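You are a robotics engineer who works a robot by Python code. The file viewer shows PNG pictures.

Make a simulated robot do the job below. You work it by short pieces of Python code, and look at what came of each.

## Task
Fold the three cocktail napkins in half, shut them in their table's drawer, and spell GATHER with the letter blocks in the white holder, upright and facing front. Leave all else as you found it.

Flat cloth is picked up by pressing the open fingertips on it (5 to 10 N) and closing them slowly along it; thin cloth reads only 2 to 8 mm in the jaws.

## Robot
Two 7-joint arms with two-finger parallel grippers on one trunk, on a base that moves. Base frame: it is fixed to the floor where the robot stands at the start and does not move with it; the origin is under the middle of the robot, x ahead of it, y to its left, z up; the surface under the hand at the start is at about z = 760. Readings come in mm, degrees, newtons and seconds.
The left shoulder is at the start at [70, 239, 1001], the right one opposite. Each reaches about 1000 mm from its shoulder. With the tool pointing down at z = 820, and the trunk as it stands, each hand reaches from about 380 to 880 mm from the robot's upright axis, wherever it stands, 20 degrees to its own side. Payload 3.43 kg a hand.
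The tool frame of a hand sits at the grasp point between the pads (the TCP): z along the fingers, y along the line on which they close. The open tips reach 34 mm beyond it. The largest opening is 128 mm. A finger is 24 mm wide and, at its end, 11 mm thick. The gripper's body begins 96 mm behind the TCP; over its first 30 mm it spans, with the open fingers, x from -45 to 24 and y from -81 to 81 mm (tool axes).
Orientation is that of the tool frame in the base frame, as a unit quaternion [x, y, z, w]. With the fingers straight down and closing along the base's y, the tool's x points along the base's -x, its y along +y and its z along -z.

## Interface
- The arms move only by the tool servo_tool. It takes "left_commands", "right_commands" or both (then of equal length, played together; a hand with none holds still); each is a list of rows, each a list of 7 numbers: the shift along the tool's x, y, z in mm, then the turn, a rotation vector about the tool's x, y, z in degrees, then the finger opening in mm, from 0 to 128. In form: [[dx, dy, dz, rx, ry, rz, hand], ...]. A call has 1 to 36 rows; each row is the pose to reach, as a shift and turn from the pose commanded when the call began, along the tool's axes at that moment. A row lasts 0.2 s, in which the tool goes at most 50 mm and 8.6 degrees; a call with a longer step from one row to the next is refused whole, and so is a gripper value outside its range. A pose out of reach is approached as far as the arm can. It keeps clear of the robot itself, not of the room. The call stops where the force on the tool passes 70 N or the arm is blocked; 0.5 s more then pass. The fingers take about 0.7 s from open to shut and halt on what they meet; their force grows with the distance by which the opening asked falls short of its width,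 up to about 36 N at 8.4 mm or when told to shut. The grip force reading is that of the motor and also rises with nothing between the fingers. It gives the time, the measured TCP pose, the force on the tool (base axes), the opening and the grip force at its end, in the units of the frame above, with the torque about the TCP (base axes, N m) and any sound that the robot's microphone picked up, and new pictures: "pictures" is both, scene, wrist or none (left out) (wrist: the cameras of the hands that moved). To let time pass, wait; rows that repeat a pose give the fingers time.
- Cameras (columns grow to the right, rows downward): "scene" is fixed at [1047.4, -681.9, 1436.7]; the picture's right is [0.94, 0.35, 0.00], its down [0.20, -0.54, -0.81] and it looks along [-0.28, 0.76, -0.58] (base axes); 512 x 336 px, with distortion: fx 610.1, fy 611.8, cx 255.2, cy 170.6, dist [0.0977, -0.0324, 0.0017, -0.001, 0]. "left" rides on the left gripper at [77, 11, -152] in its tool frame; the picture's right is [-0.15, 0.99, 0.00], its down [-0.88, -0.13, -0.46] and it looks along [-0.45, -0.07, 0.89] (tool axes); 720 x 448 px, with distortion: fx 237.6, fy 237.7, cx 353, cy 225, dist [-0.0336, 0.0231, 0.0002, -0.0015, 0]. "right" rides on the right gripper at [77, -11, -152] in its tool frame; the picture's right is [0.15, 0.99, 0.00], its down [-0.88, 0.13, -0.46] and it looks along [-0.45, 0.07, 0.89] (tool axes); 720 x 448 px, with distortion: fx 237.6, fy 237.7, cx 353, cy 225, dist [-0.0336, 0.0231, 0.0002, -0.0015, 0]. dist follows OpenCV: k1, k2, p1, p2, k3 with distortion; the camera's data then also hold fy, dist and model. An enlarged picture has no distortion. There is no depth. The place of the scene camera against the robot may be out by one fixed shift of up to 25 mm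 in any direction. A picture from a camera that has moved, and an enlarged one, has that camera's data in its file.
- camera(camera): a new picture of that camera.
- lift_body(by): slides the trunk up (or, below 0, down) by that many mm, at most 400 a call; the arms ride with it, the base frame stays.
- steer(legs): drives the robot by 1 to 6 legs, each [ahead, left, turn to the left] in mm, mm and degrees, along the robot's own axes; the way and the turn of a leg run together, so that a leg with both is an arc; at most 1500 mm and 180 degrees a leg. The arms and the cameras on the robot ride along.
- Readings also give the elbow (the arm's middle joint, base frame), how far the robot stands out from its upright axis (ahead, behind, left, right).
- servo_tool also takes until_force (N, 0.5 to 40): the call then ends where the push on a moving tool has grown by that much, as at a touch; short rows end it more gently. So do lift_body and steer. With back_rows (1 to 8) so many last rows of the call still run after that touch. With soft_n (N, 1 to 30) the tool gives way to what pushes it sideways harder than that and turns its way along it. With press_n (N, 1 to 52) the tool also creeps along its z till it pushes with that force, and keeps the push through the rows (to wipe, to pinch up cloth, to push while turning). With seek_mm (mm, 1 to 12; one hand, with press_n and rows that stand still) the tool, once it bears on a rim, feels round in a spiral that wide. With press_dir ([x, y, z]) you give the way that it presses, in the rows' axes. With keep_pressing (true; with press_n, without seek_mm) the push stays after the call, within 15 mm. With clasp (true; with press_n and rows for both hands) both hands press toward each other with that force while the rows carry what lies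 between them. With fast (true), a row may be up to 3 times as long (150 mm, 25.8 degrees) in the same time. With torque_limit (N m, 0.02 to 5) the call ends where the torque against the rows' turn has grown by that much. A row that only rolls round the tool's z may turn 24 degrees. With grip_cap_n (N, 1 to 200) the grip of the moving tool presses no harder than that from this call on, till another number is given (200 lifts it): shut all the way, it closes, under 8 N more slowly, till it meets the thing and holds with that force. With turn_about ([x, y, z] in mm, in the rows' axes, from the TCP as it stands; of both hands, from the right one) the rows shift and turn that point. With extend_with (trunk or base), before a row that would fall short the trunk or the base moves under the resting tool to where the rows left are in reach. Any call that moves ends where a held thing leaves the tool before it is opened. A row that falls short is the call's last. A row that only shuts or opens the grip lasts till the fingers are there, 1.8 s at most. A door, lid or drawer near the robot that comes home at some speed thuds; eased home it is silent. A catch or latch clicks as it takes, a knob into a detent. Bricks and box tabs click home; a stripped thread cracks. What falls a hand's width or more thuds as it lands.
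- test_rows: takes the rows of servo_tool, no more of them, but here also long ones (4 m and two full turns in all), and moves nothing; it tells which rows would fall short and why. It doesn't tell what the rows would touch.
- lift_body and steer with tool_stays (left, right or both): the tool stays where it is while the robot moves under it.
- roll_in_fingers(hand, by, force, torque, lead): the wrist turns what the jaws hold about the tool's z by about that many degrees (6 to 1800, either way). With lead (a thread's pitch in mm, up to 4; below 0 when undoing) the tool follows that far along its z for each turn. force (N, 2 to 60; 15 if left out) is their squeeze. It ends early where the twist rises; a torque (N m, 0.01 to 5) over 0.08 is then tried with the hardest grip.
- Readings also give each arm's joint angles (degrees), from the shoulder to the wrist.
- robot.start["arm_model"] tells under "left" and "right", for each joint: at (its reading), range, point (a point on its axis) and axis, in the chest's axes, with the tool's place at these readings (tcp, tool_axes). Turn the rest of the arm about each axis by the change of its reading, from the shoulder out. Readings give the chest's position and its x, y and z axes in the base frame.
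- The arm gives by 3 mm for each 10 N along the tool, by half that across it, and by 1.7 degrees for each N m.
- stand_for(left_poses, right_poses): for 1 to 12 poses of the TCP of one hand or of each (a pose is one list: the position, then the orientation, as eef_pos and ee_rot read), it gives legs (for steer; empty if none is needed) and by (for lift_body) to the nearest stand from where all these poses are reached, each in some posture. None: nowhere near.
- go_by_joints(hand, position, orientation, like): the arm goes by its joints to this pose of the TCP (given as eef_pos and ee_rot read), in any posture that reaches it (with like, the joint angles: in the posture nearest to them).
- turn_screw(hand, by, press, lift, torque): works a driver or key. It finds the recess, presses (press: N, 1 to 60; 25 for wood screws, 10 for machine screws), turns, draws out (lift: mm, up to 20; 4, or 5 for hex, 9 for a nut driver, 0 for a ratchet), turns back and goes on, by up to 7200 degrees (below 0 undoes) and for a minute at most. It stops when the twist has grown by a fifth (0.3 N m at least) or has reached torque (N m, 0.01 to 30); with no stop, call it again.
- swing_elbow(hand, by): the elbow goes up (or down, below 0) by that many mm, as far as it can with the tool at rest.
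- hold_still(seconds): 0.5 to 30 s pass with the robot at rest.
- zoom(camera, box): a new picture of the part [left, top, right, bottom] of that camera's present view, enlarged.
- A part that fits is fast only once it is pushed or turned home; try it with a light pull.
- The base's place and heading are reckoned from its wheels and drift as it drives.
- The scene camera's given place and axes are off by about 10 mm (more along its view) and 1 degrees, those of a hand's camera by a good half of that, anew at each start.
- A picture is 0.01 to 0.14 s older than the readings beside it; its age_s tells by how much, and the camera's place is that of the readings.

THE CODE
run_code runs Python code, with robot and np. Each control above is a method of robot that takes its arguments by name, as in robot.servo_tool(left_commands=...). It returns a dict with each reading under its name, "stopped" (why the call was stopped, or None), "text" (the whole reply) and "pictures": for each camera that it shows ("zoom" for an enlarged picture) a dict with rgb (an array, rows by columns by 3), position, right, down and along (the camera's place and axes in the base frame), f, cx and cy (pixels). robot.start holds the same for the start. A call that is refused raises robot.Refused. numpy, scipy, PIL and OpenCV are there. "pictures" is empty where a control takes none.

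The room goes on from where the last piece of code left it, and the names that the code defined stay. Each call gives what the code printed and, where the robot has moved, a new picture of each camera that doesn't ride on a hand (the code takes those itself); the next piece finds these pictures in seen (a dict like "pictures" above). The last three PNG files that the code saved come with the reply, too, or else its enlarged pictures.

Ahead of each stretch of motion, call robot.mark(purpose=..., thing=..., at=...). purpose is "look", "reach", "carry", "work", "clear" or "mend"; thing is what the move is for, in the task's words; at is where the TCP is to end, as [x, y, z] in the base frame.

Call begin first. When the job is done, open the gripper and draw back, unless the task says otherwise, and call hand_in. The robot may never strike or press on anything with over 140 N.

Request:
begin()

```text
The code runs in /workdir/runs/start0.
time_s: 0.0
left_eef_pos: [652.9, 359.2, 821.2]
left_ee_rot: [0.0, 1.0, -0.001, 0.0]
left_ft_force: [0.0, 0.0, 0.0]
left_ft_torque: [0.0, 0.0, 0.0]
left_width: 128.0
left_gripper_force: 0.1
left_joint angles: [92.6, 49.9, -84.9, 89.3, 91.5, -97.0, 39.6]
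left_elbow: [370.0, 546.0, 1018.0]
right_eef_pos: [589.0, -126.2, 822.7]
right_ee_rot: [-0.002, 1.0, -0.001, 0.0]
right_ft_force: [0.0, 0.0, 0.0]
right_ft_torque: [0.0, 0.0, 0.0]
right_width: 128.0
right_gripper_force: 0.0
right_joint angles: [92.2, 31.4, -83.6, 103.5, 93.3, -96.9, 72.2]
right_elbow: [452.0, -435.0, 1019.0]
trunk travel left (down, up): [-481.0, 459.0]
robot x, y, heading: [-0.4, -0.4, -0.0]
stands out: [710.0, 300.0, 620.0, 500.0]
chest position: [4.5, 0.8, 1000.7]
chest axes: [[1.0, 0.0, -0.0045], [0.0, 1.0, -0.0007], [0.0045, 0.0007, 1.0]]
at 0 s; pictures: scene
```

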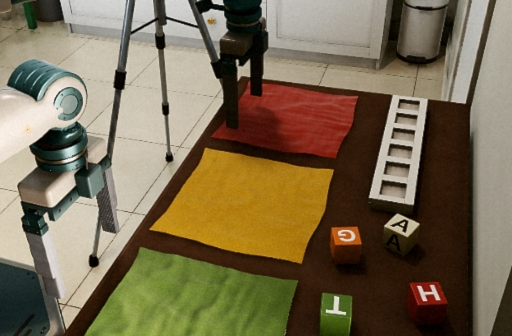

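```python
from PIL import Image
import cv2, json
print(robot.start.keys())
print(robot.start['arm_model'])
P={}
for c in ['scene','left','right']:
    r=robot.camera(camera=c)
    p=r['pictures'][c]; P[c]=p
    print(c,{k:v for k,v in p.items() if k!='rgb'})
    im=Image.fromarray(p['rgb']); im=im.resize((im.width*2,im.height*2),Image.LANCZOS); im.save(f'{c}.png')
print(r['text'])
```

```text
dict_keys(['stopped', 'text', 'time_s', 'left_eef_pos', 'left_ee_rot', 'left_ft_force', 'left_ft_torque', 'left_width', 'left_gripper_force', 'left_joint angles', 'left_elbow', 'right_eef_pos', 'right_ee_rot', 'right_ft_force', 'right_ft_torque', 'right_width', 'right_gripper_force', 'right_joint angles', 'right_elbow', 'trunk travel left (down, up)', 'robot x, y, heading', 'stands out', 'chest position', 'chest axes', 'pictures', 'arm_model'])
{'left': {'at': [92.64, 49.92, -84.87, 89.34, 91.5, -96.98, 39.58], 'range': [[-66.0, 170.0], [-23.0, 147.0], [-147.0, 147.0], [2.0, 144.0], [-164.0, 164.0], [-115.0, 115.0], [-172.0, 172.0]], 'point': [[65.5, 162.5, 0.8], [65.5, 238.7, 0.8], [148.1, 337.0, 5.1], [365.6, 545.5, 19.2], [468.6, 502.6, 34.0], [643.5, 357.9, 63.2], [644.0, 357.9, 8.2]], 'axis': [[0.0, -1.0, -0.0007], [-0.0506, -0.0007, 0.9987], [-0.643, -0.7651, -0.0332], [0.1187, -0.0568, -0.9913], [-0.7639, 0.6325, -0.1278], [-0.6371, -0.7707, -0.0058], [-0.0086, -0.0005, 1.0]], 'slides': [False, False, False, False, False, False, False], 'tcp': [645.5, 358.0, -172.7], 'tool_axes': [[-1.0, 0.0, -0.0086], [0.0, 1.0, 0.0005], [0.0086, 0.0005, -1.0]]}, 'right': {'at': [92.19, 31.39, -83.61, 103.46, 93.31, -96.89, 72.19], 'range': [[-66.0, 170.0], [-23.0, 147.0], [-147.0, 147.0], [2.0, 144.0], [-164.0, 164.0], [-115.0, 115.0], [-172.0, 172.0]], 'point': [[65.5, -164.0, 0.5], [65.5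, -240.2, 0.5], [175.1, -307.1, 5.1], [447.6, -435.6, 20.3], [510.8, -343.8, 35.6], [579.4, -127.2, 63.4], [579.9, -127.3, 8.4]], 'axis': [[0.0, -1.0, -0.0007], [0.0427, 0.0007, -0.9991], [0.8529, -0.5209, 0.036], [-0.1003, -0.0957, 0.9903], [0.2998, 0.9462, 0.1218], [0.9529, -0.303, 0.0089], [0.009, -0.001, -1.0]], 'slides': [False, False, False, False, False, False, False], 'tcp': [581.6, -127.5, -172.5], 'tool_axes': [[-1.0, -0.0029, -0.009], [-0.0029, 1.0, -0.001], [0.009, -0.001, -1.0]]}}
scene {'position': array([1047.4, -681.9, 1436.7]), 'right': array([0.9377, 0.3474, 0.    ]), 'down': array([ 0.2017, -0.5443, -0.8143]), 'along': array([-0.2829,  0.7636, -0.5805]), 'f': 610.1, 'cx': 255.2, 'cy': 170.6, 'fy': 611.8, 'dist': array([ 0.0977, -0.0324,  0.0017, -0.001 ,  0.    ]), 'model': 'radial', 'age_s': 0.047}
left {'position': array([575. , 371. , 973.5]), 'right': array([ 0.1468,  0.9891, -0.0021]), 'down': array([ 0.8807, -0.1297,  0.4555]), 'along': array([ 0.4503, -0.0687, -0.8903]), 'f': 237.6, 'cx': 353.0, 'cy': 225.0, 'fy': 237.7, 'dist': array([-0.0336,  0.0231,  0.0002, -0.0015,  0.    ]), 'model': 'radial', 'age_s': 0.04}
right {'position': array([ 511.4, -137.2,  975.5]), 'right': array([-0.1488,  0.9889, -0.0034]), 'down': array([0.8804, 0.134 , 0.4551]), 'along': array([ 0.4505,  0.0647, -0.8905]), 'f': 237.6, 'cx': 353.0, 'cy': 225.0, 'fy': 237.7, 'dist': array([-0.0336,  0.0231,  0.0002, -0.0015,  0.    ]), 'model': 'radial', 'age_s': 0.023}
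taken
at 0 s; pictures: scene.png, left.png, right.png
```

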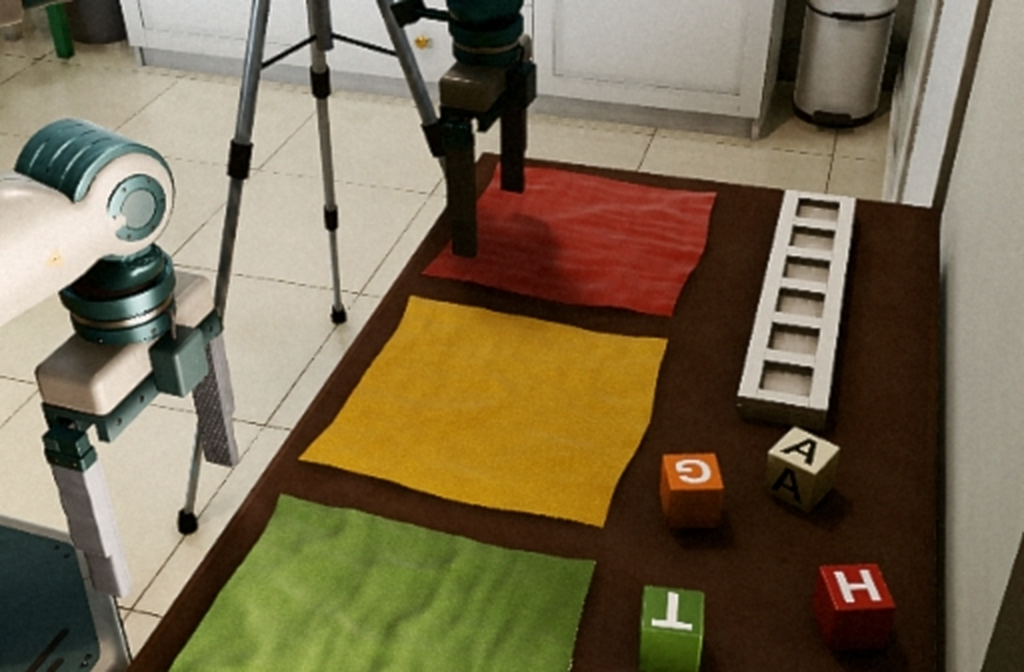

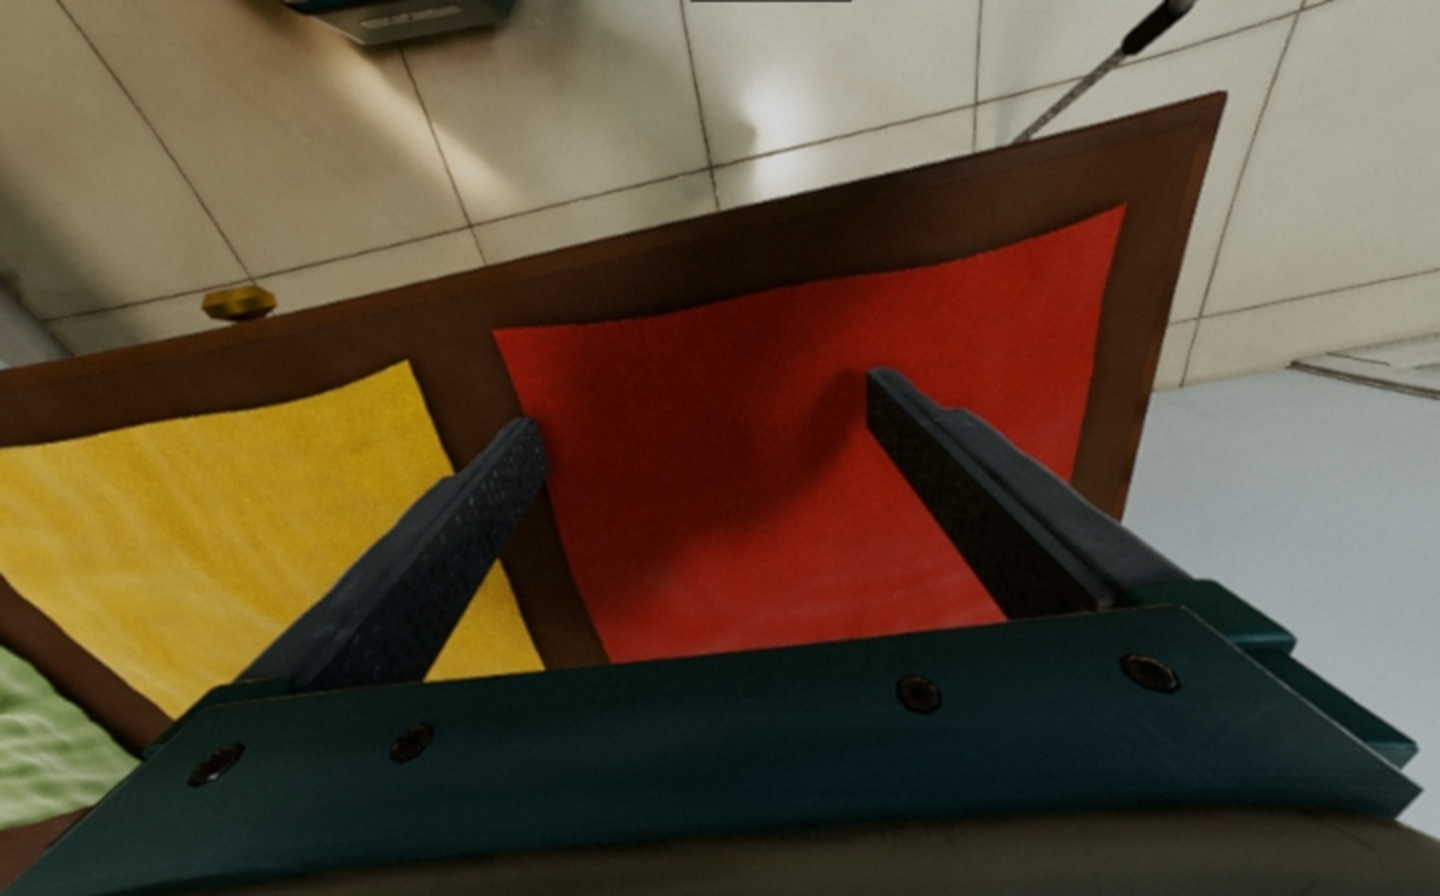

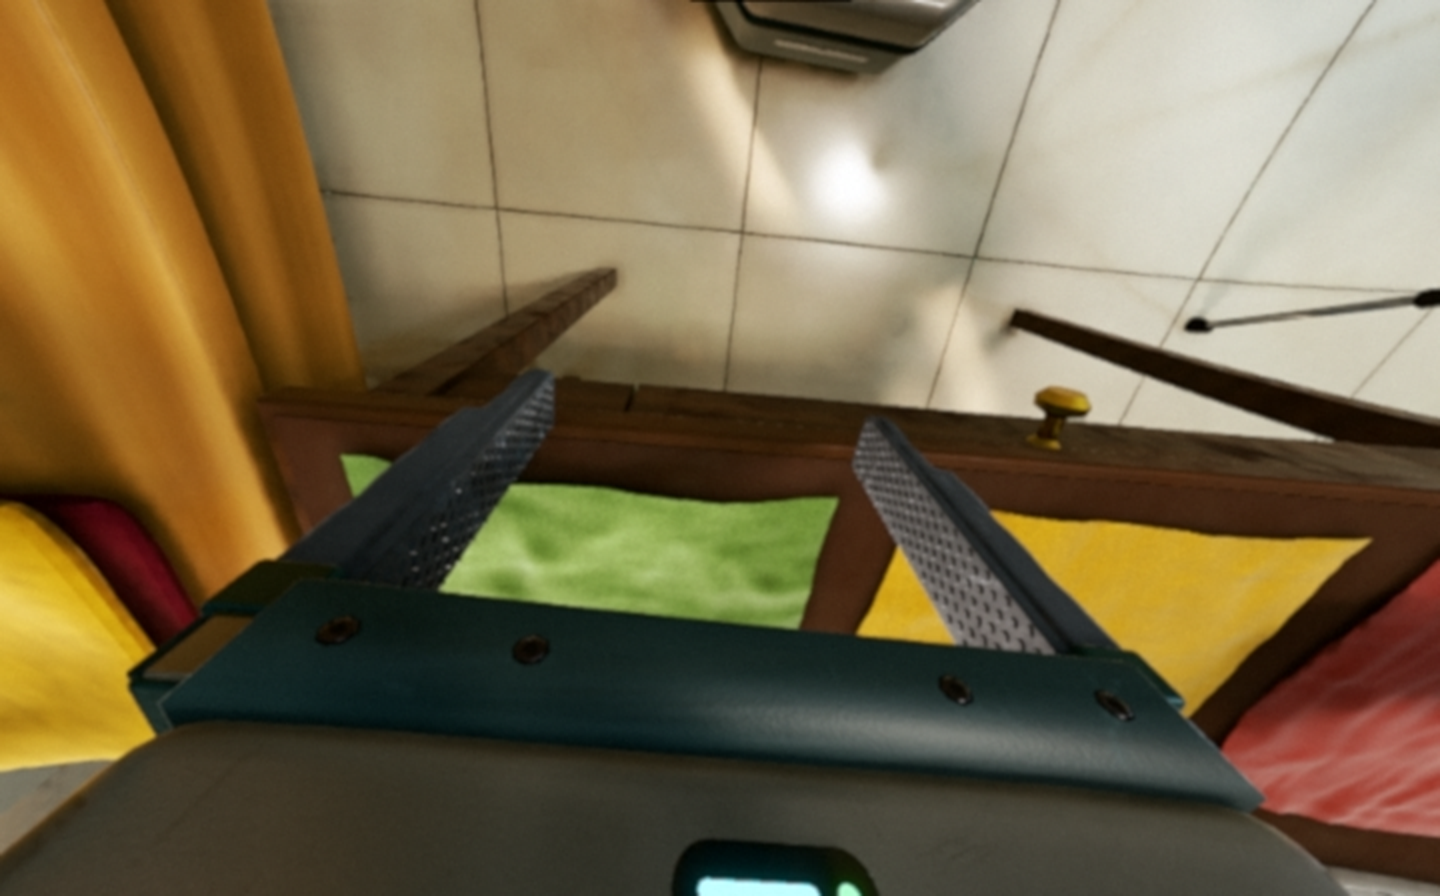

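```python
from scipy.spatial.transform import Rotation as Rot
def ray(p,u,v):
    if 'dist' in p and p.get('dist') is not None and np.any(p['dist']):
        K=np.array([[p['f'],0,p['cx']],[0,p.get('fy',p['f']),p['cy']],[0,0,1.]])
        xy=cv2.undistortPoints(np.array([[[u,v]]],float),K,np.array(p['dist'],float)).ravel()
    else:
        xy=np.array([(u-p['cx'])/p['f'],(v-p['cy'])/p.get('fy',p['f'])])
    d=xy[0]*np.array(p['right'])+xy[1]*np.array(p['down'])+np.array(p['along'])
    return np.array(p['position'],float),d/np.linalg.norm(d)
def onz(p,u,v,z):
    o,d=ray(p,u,v); return o+d*(z-o[2])/d[2]
def onx(p,u,v,x):
    o,d=ray(p,u,v); return o+d*(x-o[0])/d[0]
def proj(p,X):
    X=np.atleast_2d(np.array(X,float))-np.array(p['position'])
    c=np.stack([X@p['right'],X@p['down'],X@p['along']],1)
    x=c[:,0]/c[:,2]; y=c[:,1]/c[:,2]
    if 'dist' in p and p.get('dist') is not None:
        k1,k2,p1,p2,k3=p['dist']; r2=x*x+y*y; f=1+k1*r2+k2*r2*r2+k3*r2**3
        x,y=x*f+2*p1*x*y+p2*(r2+2*x*x), y*f+p1*(r2+2*y*y)+2*p2*x*y
    return np.stack([p['f']*x+p['cx'],p.get('fy',p['f'])*y+p['cy']],1)
def tri(obs):
    A=np.zeros((3,3));b=np.zeros(3)
    R=[ray(*o) for o in obs]
    for o,d in R:
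        M=np.eye(3)-np.outer(d,d);A+=M;b+=M@o
    X=np.linalg.solve(A,b)
    return X,[round(float(np.linalg.norm(np.cross(X-o,d))),1) for o,d in R]
def save(p,name,s=1):
    im=Image.fromarray(p['rgb'])
    if s!=1: im=im.resize((int(im.width*s),int(im.height*s)),Image.LANCZOS)
    im.save(name)
def zoom(c,box,name=None):
    r=robot.zoom(camera=c,box=box); p=r['pictures']['zoom']
    if name: save(p,name)
    return p
np.set_printoptions(precision=1,suppress=True)
Z1=zoom('scene',[300,196,470,336],'z1.png')
Z2=zoom('scene',[340,85,470,225],'z2.png')
print(Z1['rgb'].shape,{k:v for k,v in Z1.items() if k!='rgb'})
S=P['scene']
for n,uv in dict(red=[(498,166),(716,193),(671,316),(423,273)],yel=[(410,296),(667,339),(604,527),(299,459)],grn=[(281,494),(596,561)],table=[(482,153),(937,208),(131,668),(945,668)]).items():
    print(n,[onz(S,u/2,v/2,760) for u,v in uv])
L=P['left'];R=P['right']
print('L red',[onz(L,u/2,v/2,760) for u,v in [(494,329),(1126,203)]],'yel',onz(L,409/2,359/2,760),'table',onz(L,1226/2,92/2,760),onz(L,0,372/2,760))
print('R grn',[onz(R,u/2,v/2,760) for u,v in [(341,455),(838,497)]],'yel',onz(R,1371/2,539/2,760),'table',onz(R,259/2,402/2,760),onz(R,1439/2,490/2,760))
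print('knob',tri([(L,239/2,302/2),(R,1062/2,401/2)]))
print('yel corner',tri([(L,409/2,359/2),(R,1371/2,539/2)]),tri([(L,409/2,359/2),(R,1371/2,539/2),(S,205,148)]))
```

```text
(333, 512, 3) {'position': array([1047.4, -681.9, 1436.7]), 'right': array([0.9, 0.3, 0. ]), 'down': array([ 0.2, -0.5, -0.8]), 'along': array([-0.3,  0.8, -0.6]), 'f': 1464.6, 'cx': -52.6, 'cy': -59.9, 'age_s': 0.047}
red [array([579., 540., 760.]), array([837.2, 564. , 760. ]), array([850.8, 303. , 760. ]), array([590.6, 290.6, 760. ])]
yel [array([595.7, 246.5, 760. ]), array([856.8, 263.7, 760. ]), array([873.7,  -1.3, 760. ]), array([610.4, -12.3, 760. ])]
grn [array([617.4, -55.3, 760. ]), array([878.5, -38.4, 760. ])]
table [array([548.7, 564.8, 760. ]), array([1074.4,  612.6,  760. ]), array([ 607.2, -243.5,  760. ]), array([1131.2,  -49. ,  760. ])]
L red [array([608.7, 269.3, 760. ]), array([597.3, 538.2, 760. ])] yel [616.  225.4 760. ] table [566.7 562.2 760. ] [597.2  44.9 760. ]
R grn [array([ 651.7, -308. ,  760. ]), array([637.8, -47.1, 760. ])] yel [619.5 248.4 760. ] table [ 627.2 -341.7  760. ] [586.6 252.1 760. ]
knob (array([583.4, 100.9, 696.6]), [0.6, 0.6])
yel corner (array([614.5, 231.6, 769.3]), [0.3, 0.3]) (array([610.9, 229.6, 771.7]), [4.4, 3.3, 6.7])
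at 0 s; pictures: z1.png, z2.png
```

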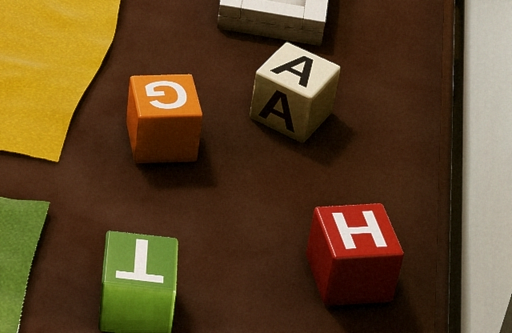

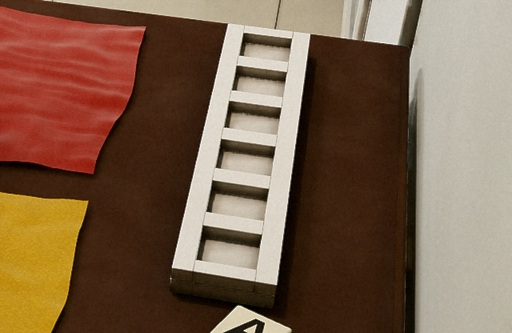

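```python
ZR=zoom('right',[470,160,600,250],'z1.png')
ZL=zoom('left',[70,110,180,190],'z2.png')
ZR2=zoom('right',[120,110,360,260],'z3.png')
for z in (ZR,ZL,ZR2): print(z['rgb'].shape,z['f'],z['cx'],z['cy'])
```

```text
(450, 720, 3) 1171.4 -548.3 325.3
(450, 720, 3) 1316.8 1623.8 643.6
(450, 720, 3) 706.9 698.0 345.2
at 0 s; pictures: z1.png, z2.png, z3.png
```

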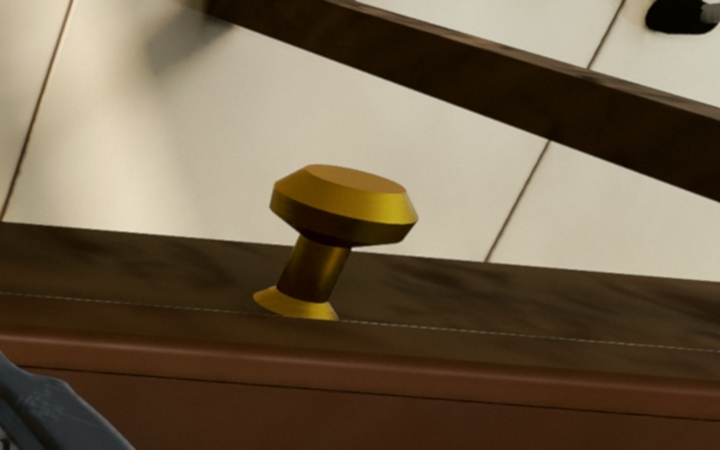

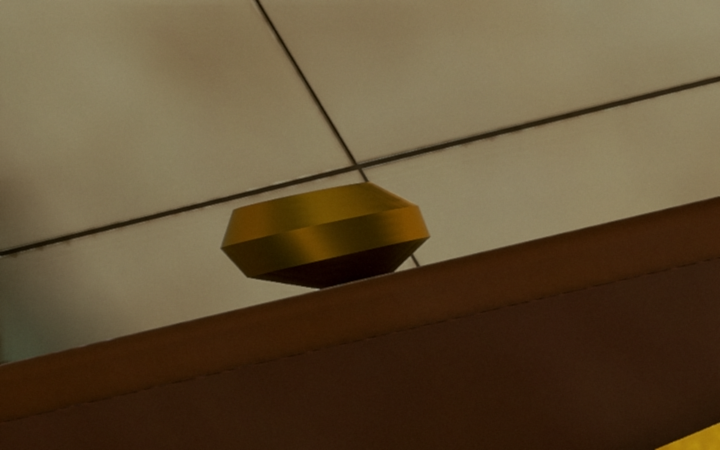

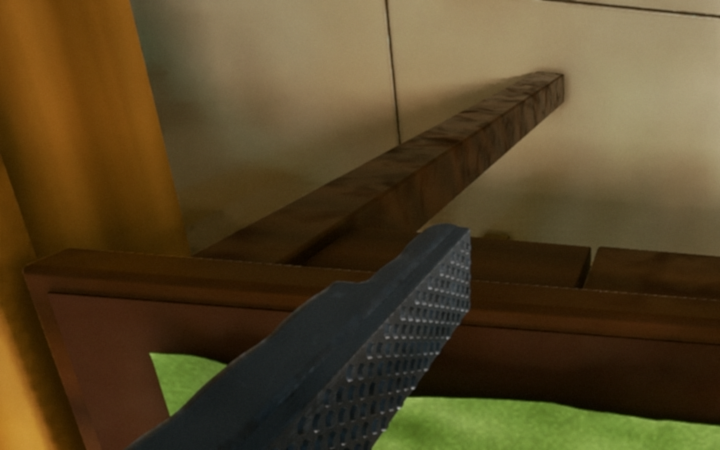

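```python
from PIL import ImageDraw
st=robot.start
def pose(r,h): return np.array(r[h+'_eef_pos'],float),Rot.from_quat(r[h+'_ee_rot'])
def fingerpts(r,h):
    p,q=pose(r,h); w=r[h+'_width']/2
    pts=[[x,s*y,34] for s in(-1,1) for x in(-12,12) for y in (w,w+11)]
    return p+q.apply(pts)
def overlay(p,X,name,s=2,col='cyan',lines=None):
    im=Image.fromarray(p['rgb']); im=im.resize((im.width*s,im.height*s),Image.LANCZOS); d=ImageDraw.Draw(im)
    if X is not None and len(X):
        for u,v in proj(p,X):
            u=(u+.5)*s-.5;v=(v+.5)*s-.5; d.ellipse([u-2,v-2,u+2,v+2],fill=col)
    for ln in (lines or []):
        ln=np.array(ln,float); pts=np.concatenate([np.linspace(a,b,10) for a,b in zip(ln[:-1],ln[1:])])
        uv=(proj(p,pts)+.5)*s-.5; d.line([tuple(x) for x in uv],fill=col,width=1)
    im.save(name)
ZS=zoom('scene',[0,160,150,320]); overlay(ZS,fingerpts(st,'right'),'z1.png')
ZS2=zoom('scene',[195,50,305,150]); overlay(ZS2,fingerpts(st,'left'),'z2.png')
ZL2=zoom('left',[230,150,490,280]); overlay(ZL2,fingerpts(st,'left'),'z3.png')
```

```text
at 0 s; pictures: z1.png, z2.png, z3.png
```

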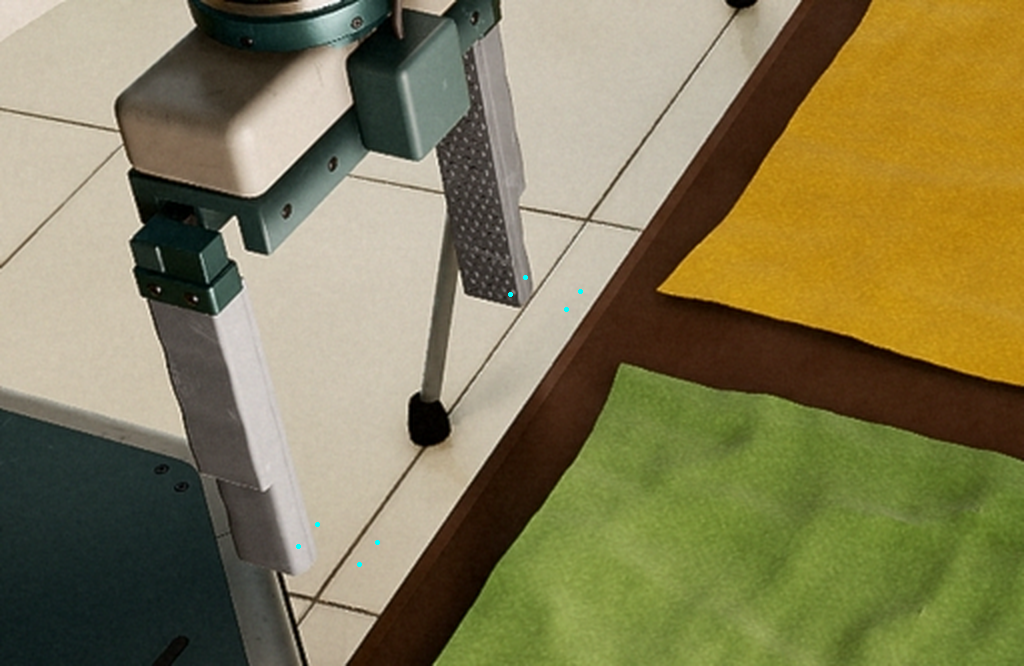

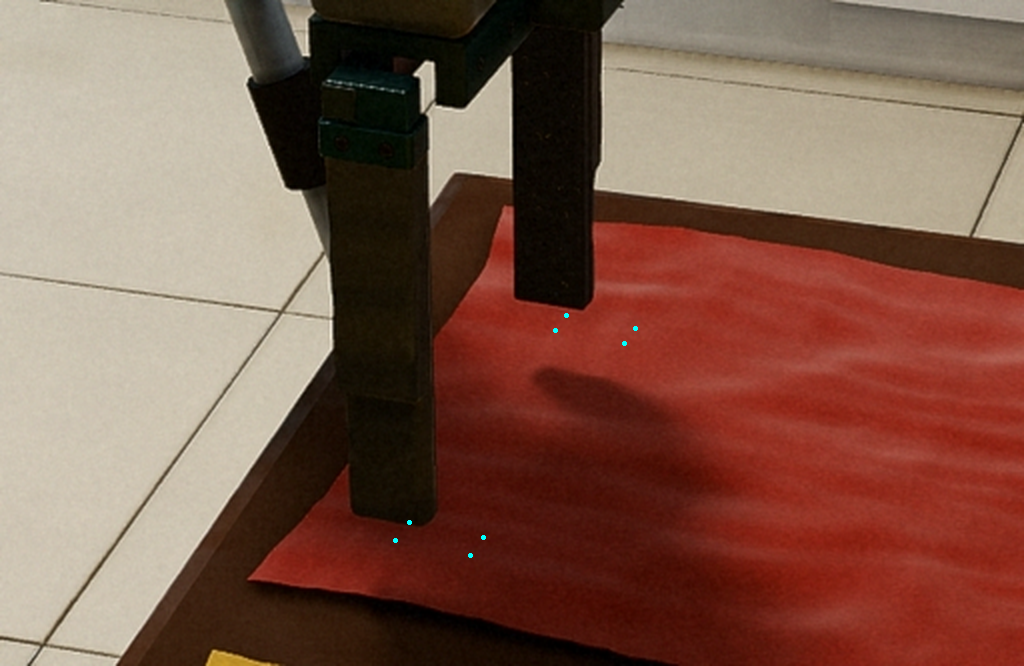

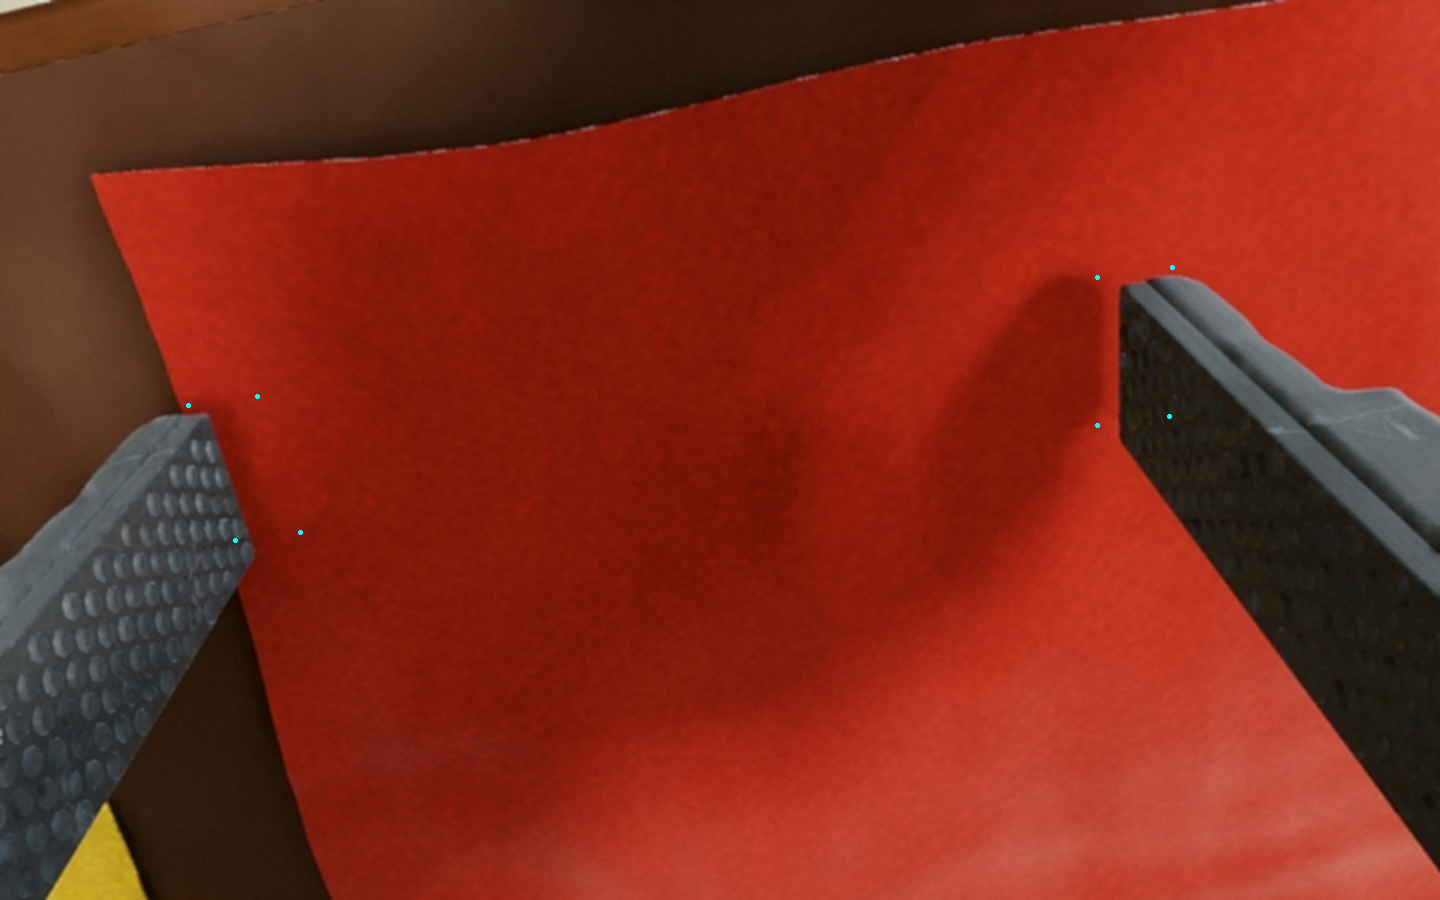

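```python
ZR3=zoom('right',[230,150,490,280]); overlay(ZR3,fingerpts(st,'right'),'z3.png')
def full(c):
    W,H=(512,336) if c=='scene' else (720,448)
    return zoom(c,[0,0,W,H])
ZS3=zoom('scene',[130,60,380,290]); overlay(ZS3,None,'z1.png',s=3)
print(ZS3['f'],ZS3['cx'],ZS3['cy'],ZS3['rgb'].shape)
```

```text
888.4 256.1 160.1 (333, 512, 3)
at 0 s; pictures: z3.png, z1.png
```

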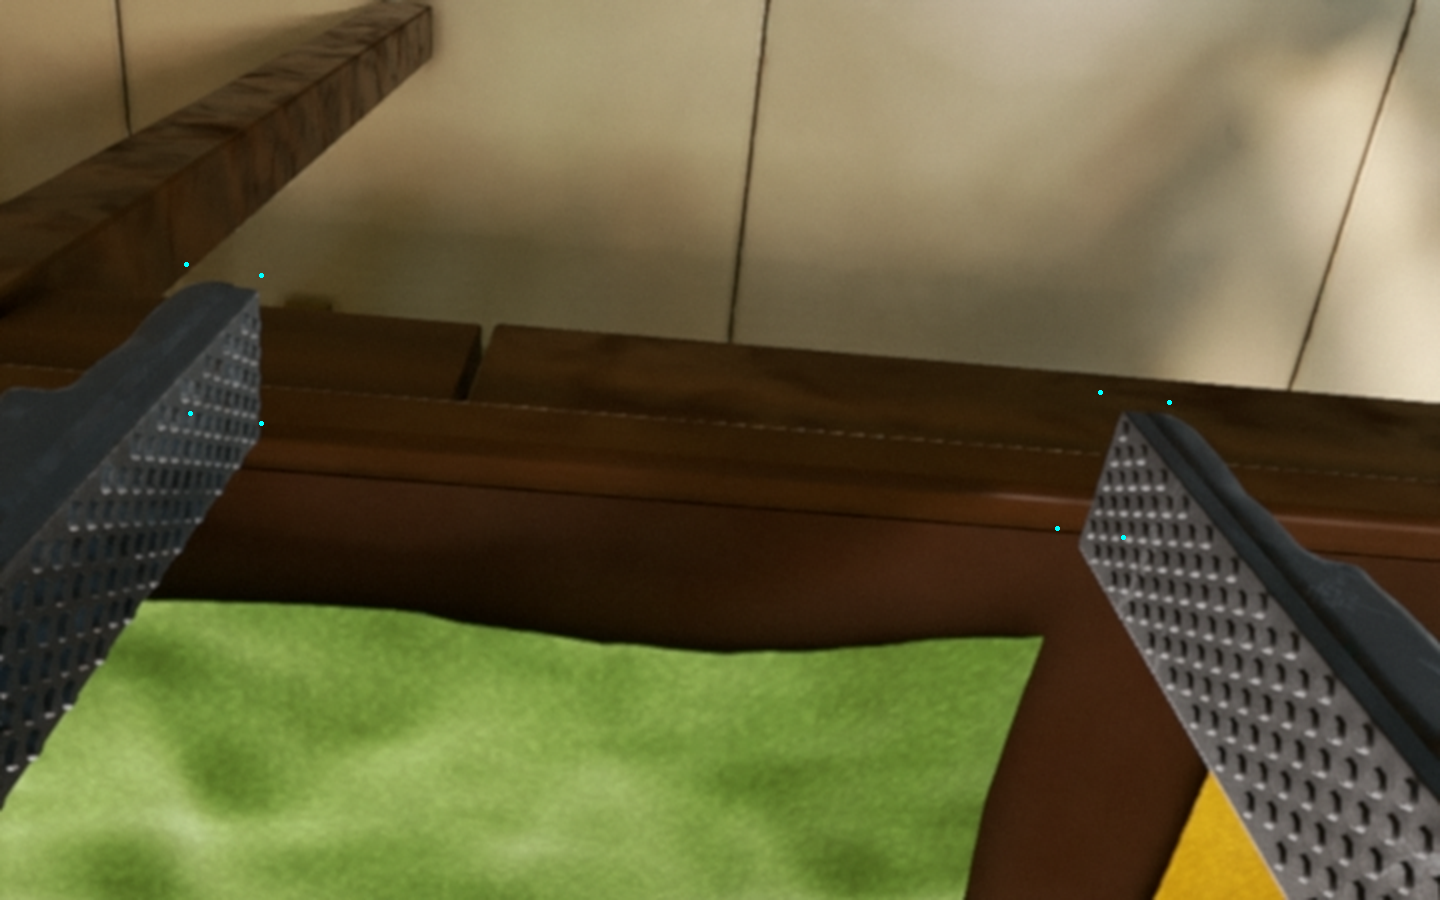

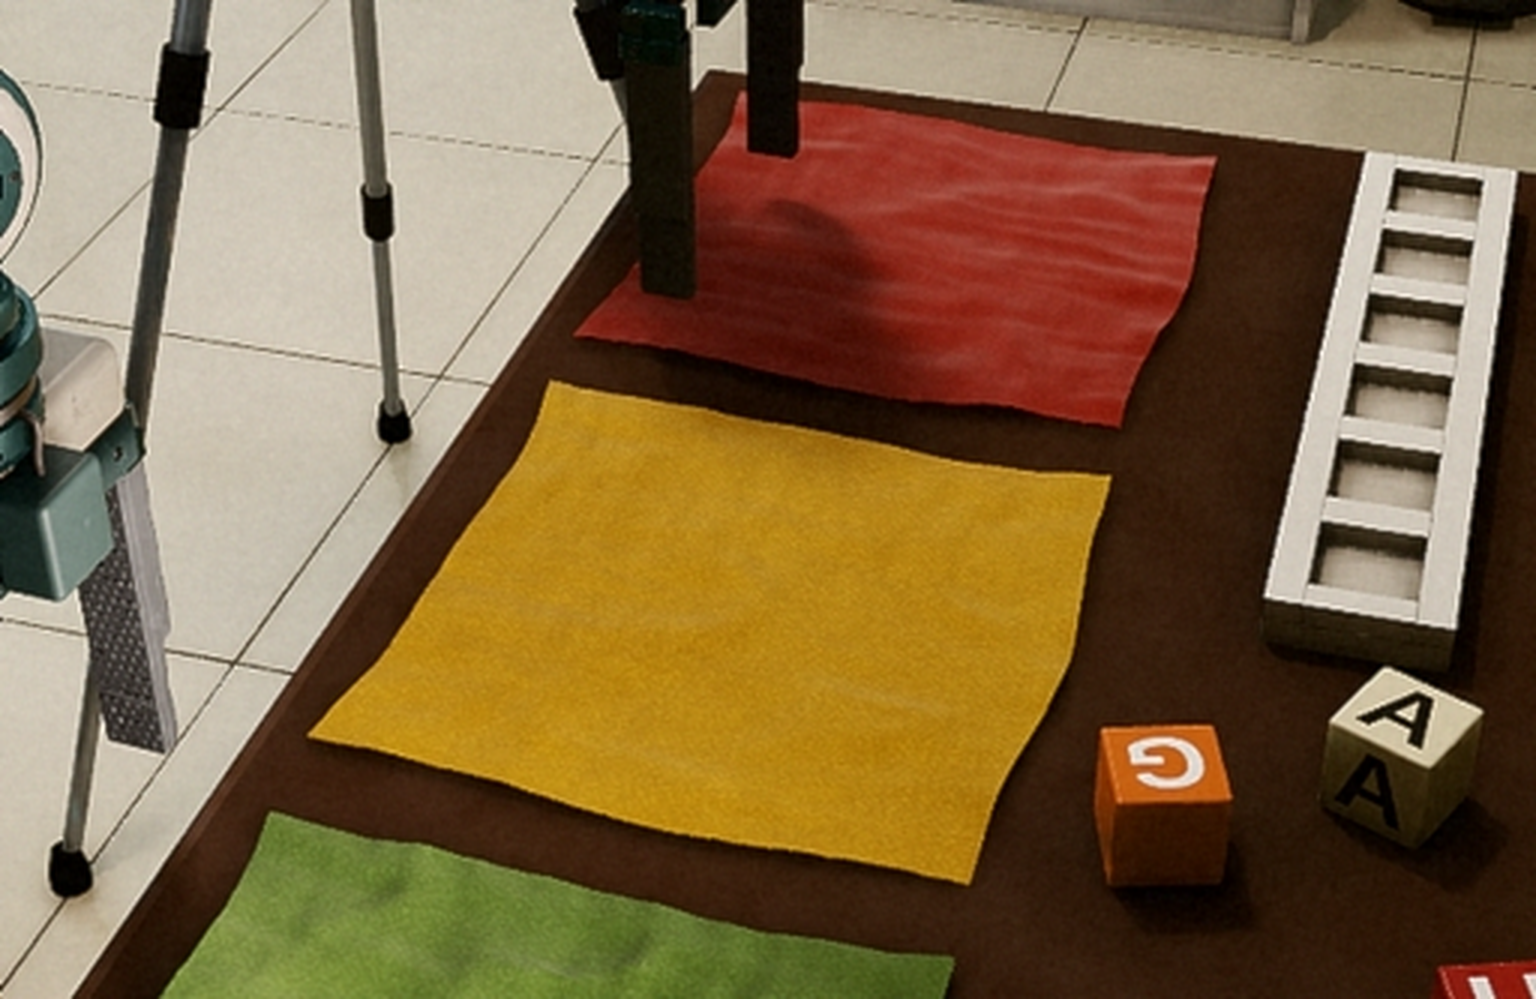

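```python
from scipy.optimize import least_squares
CAL={c:np.zeros(6) for c in ('scene','left','right')}
def cor(p,c,cal=None):
    d=(cal or CAL)[c]; M=np.stack([p['right'],p['down'],p['along']],1).astype(float)
    M2=M@Rot.from_rotvec(np.radians(d[3:])).as_matrix()
    q=dict(p); q['position']=np.array(p['position'])+M@d[:3]; q['right'],q['down'],q['along']=M2.T
    return q
def px(u,v,s): return ((u+.5)/s-.5,(v+.5)/s-.5)
print('floor L',[onz(L,*px(u,v,2),0) for u,v in [(252,279),(470,226),(712,167),(977,104)]])
print('floor R',[onz(R,*px(u,v,2),0) for u,v in [(497,208),(742,232),(973,256),(1200,279)]])
print('floor S',[onz(ZS3,*px(u,v,3),0) for u,v in [(233,663),(438,377),(597,160)]])
OBS=[];FIX={};ZC={}
def ob(p,c,s,name,u,v,sig=1.5): OBS.append((p,c,name,np.array(px(u,v,s)),sig/s))
for h in('left','right'):
    p,q=pose(st,h)
    for n,X in dict(mp=[12,-64,34],mm=[-12,-64,34],pp=[12,64,34],pm=[-12,64,34],op=[12,-75,34],om=[-12,-75,34]).items(): FIX[h[0]+n]=p+q.apply(X)
for n,uv in dict(lmp=(208,414),lmm=(255,553),lpp=(1120,286),lpm=(1120,440),red_nr=(92,174)).items(): ob(ZL2,'left',2,n,*uv,sig=4)
for n,uv in dict(rmp=(259,291),rmm=(260,440),rpp=(1126,412),rpm=(1079,547),grn_nl=(1043,636)).items(): ob(ZR3,'right',2,n,*uv,sig=4)
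for n,uv in dict(rpp=(464,295),rpm=(521,306),rop=(240,562),rom=(305,575),yel_nr=(657,291),grn_nl=(621,363)).items(): ob(ZS,'scene',2,n,*uv,sig=3)
for n,uv in dict(lpp=(515,299),lpm=(585,310),lop=(353,514),lom=(427,527),red_nr=(247,579),red_nl=(503,206),tab_nl=(455,174),yel_nl=(212,651)).items(): ob(ZS2,'scene',2,n,*uv,sig=3)
for n,uv in dict(red_nl=(738,93),red_fl=(1217,157),red_fr=(1120,427),red_nr=(575,336),yel_nl=(550,380),yel_fl=(1111,476),yel_fr=(969,885),yel_nr=(307,738),grn_nl=(269,812),grn_fl=(954,957),tab_nl=(708,70)).items(): ob(ZS3,'scene',3,n,*uv,sig=2)
for n,uv in dict(red_nr=(494,329),red_nl=(1126,203),yel_nl=(409,359),tab_nl=(1226,92)).items(): ob(L,'left',2,n,*uv)
for n,uv in dict(grn_nr=(341,455),grn_nl=(838,497),yel_nl=(1371,539),tab_nr=(259,402)).items(): ob(R,'right',2,n,*uv)
ob(ZL,'left',1,'knob',325,232,3); ob(ZR,'right',1,'knob',344,209,3)
```

```text
floor L [array([ 564.9, -527.5,    0. ]), array([536.9, -71.7,   0. ]), array([509.7, 389. ,   0. ]), array([483.2, 846.1,   0. ])]
floor R [array([ 566.2, -522.5,    0. ]), array([539.6, -68.7,   0. ]), array([512.2, 378.7,   0. ]), array([486.8, 833.4,   0. ])]
floor S [array([ 13.2, 801.3,   0. ]), array([ -19.3, 1260.4,    0. ]), array([ -48.3, 1721.1,    0. ])]
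at 0 s; pictures: none, as the robot has not moved
```

```python
for i,(u,v) in enumerate([(252,279),(470,226),(712,167),(977,104)]): ob(L,'left',2,f'F0_{i}',u,v)
for i,(u,v) in enumerate([(497,208),(742,232),(973,256),(1200,279)]): ob(R,'right',2,f'F0_{i}',u,v)
for i,(u,v) in enumerate([(233,663),(438,377)]): ob(ZS3,'scene',3,f'F-1_{i+3}',u,v,2)
PT={}
def bundle(verbose=True,zt0=(760,6)):
    names=sorted({o[2] for o in OBS if o[2] not in FIX and o[2][0]!='F'})
    x0=[CAL[c] for c in('scene','left','right')]+[[565,-525,3.4,455,760]]
    for n in names:
        if n not in PT:
            o=[o for o in OBS if o[2]==n][0]; PT[n]=onz(cor(o[0],o[1]),*o[3],760)
        x0.append(PT[n])
    x0=np.concatenate(x0)
    def unpack(x):
        cal=dict(scene=x[0:6],left=x[6:12],right=x[12:18]); g=x[18:23]; pts=dict(zip(names,x[23:].reshape(-1,3))); return cal,g,pts
    def res(x,show=False):
        cal,g,pts=unpack(x); r=[]
        a=np.radians(g[2]); ex=np.array([np.cos(a),np.sin(a),0]); ey=np.array([-np.sin(a),np.cos(a),0])
        for p,c,n,uv,sg in OBS:
            if n in FIX: X=FIX[n]
            elif n[0]=='F':
                i,j=map(int,n[1:].split('_')); X=np.array([g[0],g[1],0])+g[3]*(i*ex+j*ey)
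            else: X=pts[n]
            e=(proj(cor(p,c,cal),X)[0]-uv)/sg; r+=list(e)
            if show and np.abs(e).max()>2: print('  big',c,n,e)
        for n in names:
            if n[:3] in('red','yel','grn'): r.append((pts[n][2]-g[4]-3)/2.5)
            elif n[:3]=='tab': r.append((pts[n][2]-g[4])/1.5)
            elif n in ZC: r.append((pts[n][2]-g[4]-ZC[n][0])/ZC[n][1])
        r.append((g[4]-zt0[0])/zt0[1])
        r+=list(cal['scene']/[18,18,22,1,1,1])
        for c in('left','right'): r+=list(cal[c]/[4,4,8,.6,.6,.6])
        return np.array(r)
    s=least_squares(res,x0,loss='soft_l1'); cal,g,pts=unpack(s.x); CAL.update(cal); PT.update(pts)
    if verbose:
        res(s.x,True); print('cost',s.cost,len(s.fun)); print({k:np.round(v,2).tolist() for k,v in cal.items()},g)
    return g
g=bundle()
for n in PT: print(n,PT[n])
```

```text
cost 12.94767906637873 142
{'scene': [4.22, 7.07, 36.39, 0.04, 0.33, 0.6], 'left': [2.12, -2.83, 15.31, 0.21, -0.07, -0.05], 'right': [-3.6, -3.41, 5.42, -0.09, 0.53, 0.13]} [ 566.3 -514.3    3.4  452.   759.1]
grn_fl [883.4 -39.2 762.1]
grn_nl [632.7 -52.1 762.5]
grn_nr [ 645.3 -301.8  762.1]
knob [586.8 106.6 686.2]
red_fl [850.4 539.2 762.1]
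red_fr [861.4 286.8 762.1]
red_nl [599.1 525.  763. ]
red_nr [610.  278.  761.5]
tab_nl [571.1 551.1 758.7]
tab_nr [ 623.5 -336.4  759.1]
yel_fl [866.5 249.9 762.1]
yel_fr [878.6  -4.6 762.1]
yel_nl [616.1 238.  762.1]
yel_nr [626.2 -11.4 762.1]
at 0 s; pictures: none, as the robot has not moved
```

```python
TA=np.radians(3.4); EX=np.array([np.cos(TA),np.sin(TA),0]); EY=np.array([-np.sin(TA),np.cos(TA),0]); EZ=np.array([0,0,1.])
O=(PT['tab_nl']+PT['tab_nr'])/2; O[2]=0
def T(X): X=np.array(X)-O; return np.array([X@EX,X@EY,X[...,2]]).T
def B(a,b,z): return O+a*EX+b*EY+z*EZ
def onplane(p,u,v,P0,n):
    o,d=ray(p,u,v); return o+d*((P0-o)@n)/(d@n)
for n in PT: print(n,T(PT[n]))
zr=cor(ZR,'right')
k=T(PT['knob'])
# points on the knob's axis: closest point of ray to the axis
def axpt(p,u,v):
    o,d=ray(p,u,v); A=np.stack([d,-EX],1); s,*_=np.linalg.lstsq(A,PT['knob']-o,rcond=None); return T(o+d*s[0]),s[1]
for n,uv in dict(face=(355,178),ring1=(345,197),ring2=(342,218),stemtop=(327,245),stembase=(303,297),base=(296,308)).items(): print(n,axpt(zr,*uv))
z3=cor(ZR3,'right')
for a in (15,20,25): print(a,'gap bottom',T(onplane(z3,*px(495,325,2),B(a,0,0),EX)),'bottom edge',T(onplane(zr,360,254,B(a,0,0),EX)))
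print('top edge lower',T(onplane(zr,360,323,B(0,0,0),EX)))
z1=cor(Z1,'scene')
for n,uvs in dict(G=[(130,75),(192,74),(202,112),(135,115)],A=[(287,42),(340,67),(308,98),(255,73)],H=[(314,207),(382,204),(404,252),(333,256)],T=[(105,231),(177,238),(176,285),(102,278)]).items():
    X=np.array([T(onz(z1,u,v,759+40)) for u,v in uvs]); print(n,X.mean(0),np.linalg.norm(X-np.roll(X,1,0),axis=1))
print('G bottom',T(onz(z1,136,163,759)),T(onz(z1,198,161,759)),T(onz(z1,135,115,799)),T(onz(z1,202,112,799)))
z2=cor(Z2,'scene')
for hh in (18,22,26): print(hh,[T(onz(z2,u,v,759+hh)) for u,v in [(228,24),(310,33),(277,285),(171,268)]])
print([T(onz(z2,u,v,759)) for u,v in [(170,293),(274,308),(410,47)]])
```

```text
grn_fl [ 277.  -163.3  762.1]
grn_nl [  25.9 -161.3  762.5]
grn_nr [  23.7 -411.2  762.1]
knob [-10.5  -0.1 686.2]
red_fl [278.3 416.1 762.1]
red_fr [274.3 163.5 762.1]
red_nl [ 26.6 416.8 763. ]
red_nr [ 22.8 169.6 761.5]
tab_nl [  0.2 444.6 758.7]
tab_nr [  -0.2 -444.6  759.1]
yel_fl [277.2 126.4 762.1]
yel_fr [ 274.2 -128.4  762.1]
yel_nl [ 26.5 129.3 762.1]
yel_nr [  21.9 -120.3  762.1]
face (array([-18.8,  -0.7, 685.7]), np.float64(-8.25753146715557))
ring1 (array([-13.5,  -0.8, 685.6]), np.float64(-2.9784761706569607))
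ring2 (array([ -8.1,   0.2, 686.5]), np.float64(2.43145800674054))
stemtop (array([ -0.3,  -0.1, 686.2]), np.float64(10.251950771350245))
stembase (array([ 15. ,  -0.1, 686.2]), np.float64(25.491274131667243))
base (array([ 18.4,  -0.3, 686. ]), np.float64(28.956998794817498))
15 gap bottom [  15.  -277.9  648.8] bottom edge [ 15.   43.4 648.5]
20 gap bottom [  20.  -279.4  634.9] bottom edge [ 20.   55.7 634.6]
25 gap bottom [  25.  -280.9  621. ] bottom edge [ 25.   68.1 620.7]
top edge lower [ -0.  -26.7 735.5]
G [332.5 -88.2 799. ] [37.6 39.5 35.8 41.6]
A [410. -42. 799.] [40.5 38.6 39.6 37.6]
H [ 455.7 -172.   799. ] [37.2 39.4 36.6 39.9]
T [ 341.7 -226.7  799. ] [34.7 40.1 34.3 39.8]
G bottom [ 321.6 -112.5  759. ] [ 358.8 -100.   759. ] [ 318.2 -112.8  799. ] [357.4 -98.7 799. ]
18 [array([351.8, 412.1, 777. ]), array([423.8, 415. , 777. ]), array([424.1,  41.1, 777. ]), array([351. ,  40.1, 777. ])]
22 [array([352.1, 404.5, 781. ]), array([423.7, 407.4, 781. ]), array([423.9,  35.8, 781. ]), array([351.3,  34.9, 781. ])]
26 [array([352.4, 396.9, 785. ]), array([423.5, 399.8, 785. ]), array([423.8,  30.6, 785. ]), array([351.6,  29.6, 785. ])]
[array([352.9,  34.7, 759. ]), array([424.8,  38. , 759. ]), array([512.8, 447.1, 759. ])]
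at 0 s; pictures: none, as the robot has not moved
```

```python
AM=st['arm_model']
def fk(h,q,allpts=False):
    m=AM[h]; Rr=np.eye(3); t=np.zeros(3); pts=[];axs=[]
    for i in range(7):
        a=np.array(m['axis'][i]); a=a/np.linalg.norm(a); p=np.array(m['point'][i])
        pts.append(Rr@p+t); axs.append(Rr@a)
        Ri=Rot.from_rotvec(a*np.radians(q[i]-m['at'][i])).as_matrix()
        t=Rr@(p-Ri@p)+t; Rr=Rr@Ri
    P_=Rr@np.array(m['tcp'])+t; Q=Rr@np.array(m['tool_axes']).T
    return (P_,Q,np.array(pts),np.array(axs)) if allpts else (P_,Q)
def ik(h,P_,Q,q0,marg=3,w0=0.02):
    rg=np.array(AM[h]['range']); lo,hi=rg[:,0]+marg,rg[:,1]-marg; q0=np.clip(q0,lo+.01,hi-.01)
    def f(q):
        p,r=fk(h,q); return np.r_[p-P_,200*Rot.from_matrix(r@Q.T).as_rotvec(),w0*(q-q0)]
    s=least_squares(f,q0,bounds=(lo,hi),max_nfev=60); return s.x,np.linalg.norm(s.fun[:6])
def Rz(d): return Rot.from_euler('z',d,degrees=True)
DOWN=Rot.from_quat([0,1,0,0])
def ori(yaw=0,pitch=0,roll=0):
    # yaw about vertical relative to the table; pitch>0: fingers point forward (table +a); roll>0: fingers point to +b
    return Rz(np.degrees(TA))*Rot.from_euler('x',roll,degrees=True)*Rot.from_euler('y',-pitch,degrees=True)*Rz(yaw)*DOWN
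cur=st
def rowsfor(h,poses,r=None):
    p0,q0=pose(r or cur,h); out=[]
    for p,q,w in poses:
        out.append([*q0.inv().apply(np.array(p)-p0),*np.degrees((q0.inv()*q).as_rotvec()),float(w)])
    return [[float(x) for x in r_] for r_ in out]
for h in('left','right'):
  for pitch in (15,30):
    ps=[(B(-20,0,790),ori(0,pitch),60),(B(-14,0,690),ori(0,pitch),60)]+[(B(-14-d,0,690),ori(0,pitch),60) for d in(100,150,200,250,280,310,340)]
    r=robot.test_rows(**{h+'_commands':rowsfor(h,ps)}); print(h,pitch,r['text'])
```

```text
left 15 left hand would fall short: row 5, 6, 7, 8, 9 (row 5: joint 4 at its end (1 is at the shoulder); short by 9.0 mm and 0.0 degrees; the last pose is in reach with the trunk moved by 200.0 mm; with extend_with the robot looks for a place from which the rows are in reach)
left 30 left hand would fall short: row 4, 5, 6, 7, 8, 9 (row 4: joint 4 at its end (1 is at the shoulder); short by 7.0 mm and 0.0 degrees; the last pose is in reach with the trunk moved by 200.0 mm; with extend_with the robot looks for a place from which the rows are in reach)
right 15 right hand would fall short: row 8, 9 (row 8: the arm would meet the robot's body; short by 14.0 mm and 0.0 degrees; the last pose is in reach with the trunk moved by 150.0 mm; with extend_with the robot looks for a place from which the rows are in reach)
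right 30 right hand would fall short: row 7, 8, 9 (row 7: the arm would meet the robot's body; short by 13.0 mm and 0.0 degrees; the last pose is in reach with the trunk moved by 150.0 mm; with extend_with the robot looks for a place from which the rows are in reach)
at 0 s; pictures: scene
```

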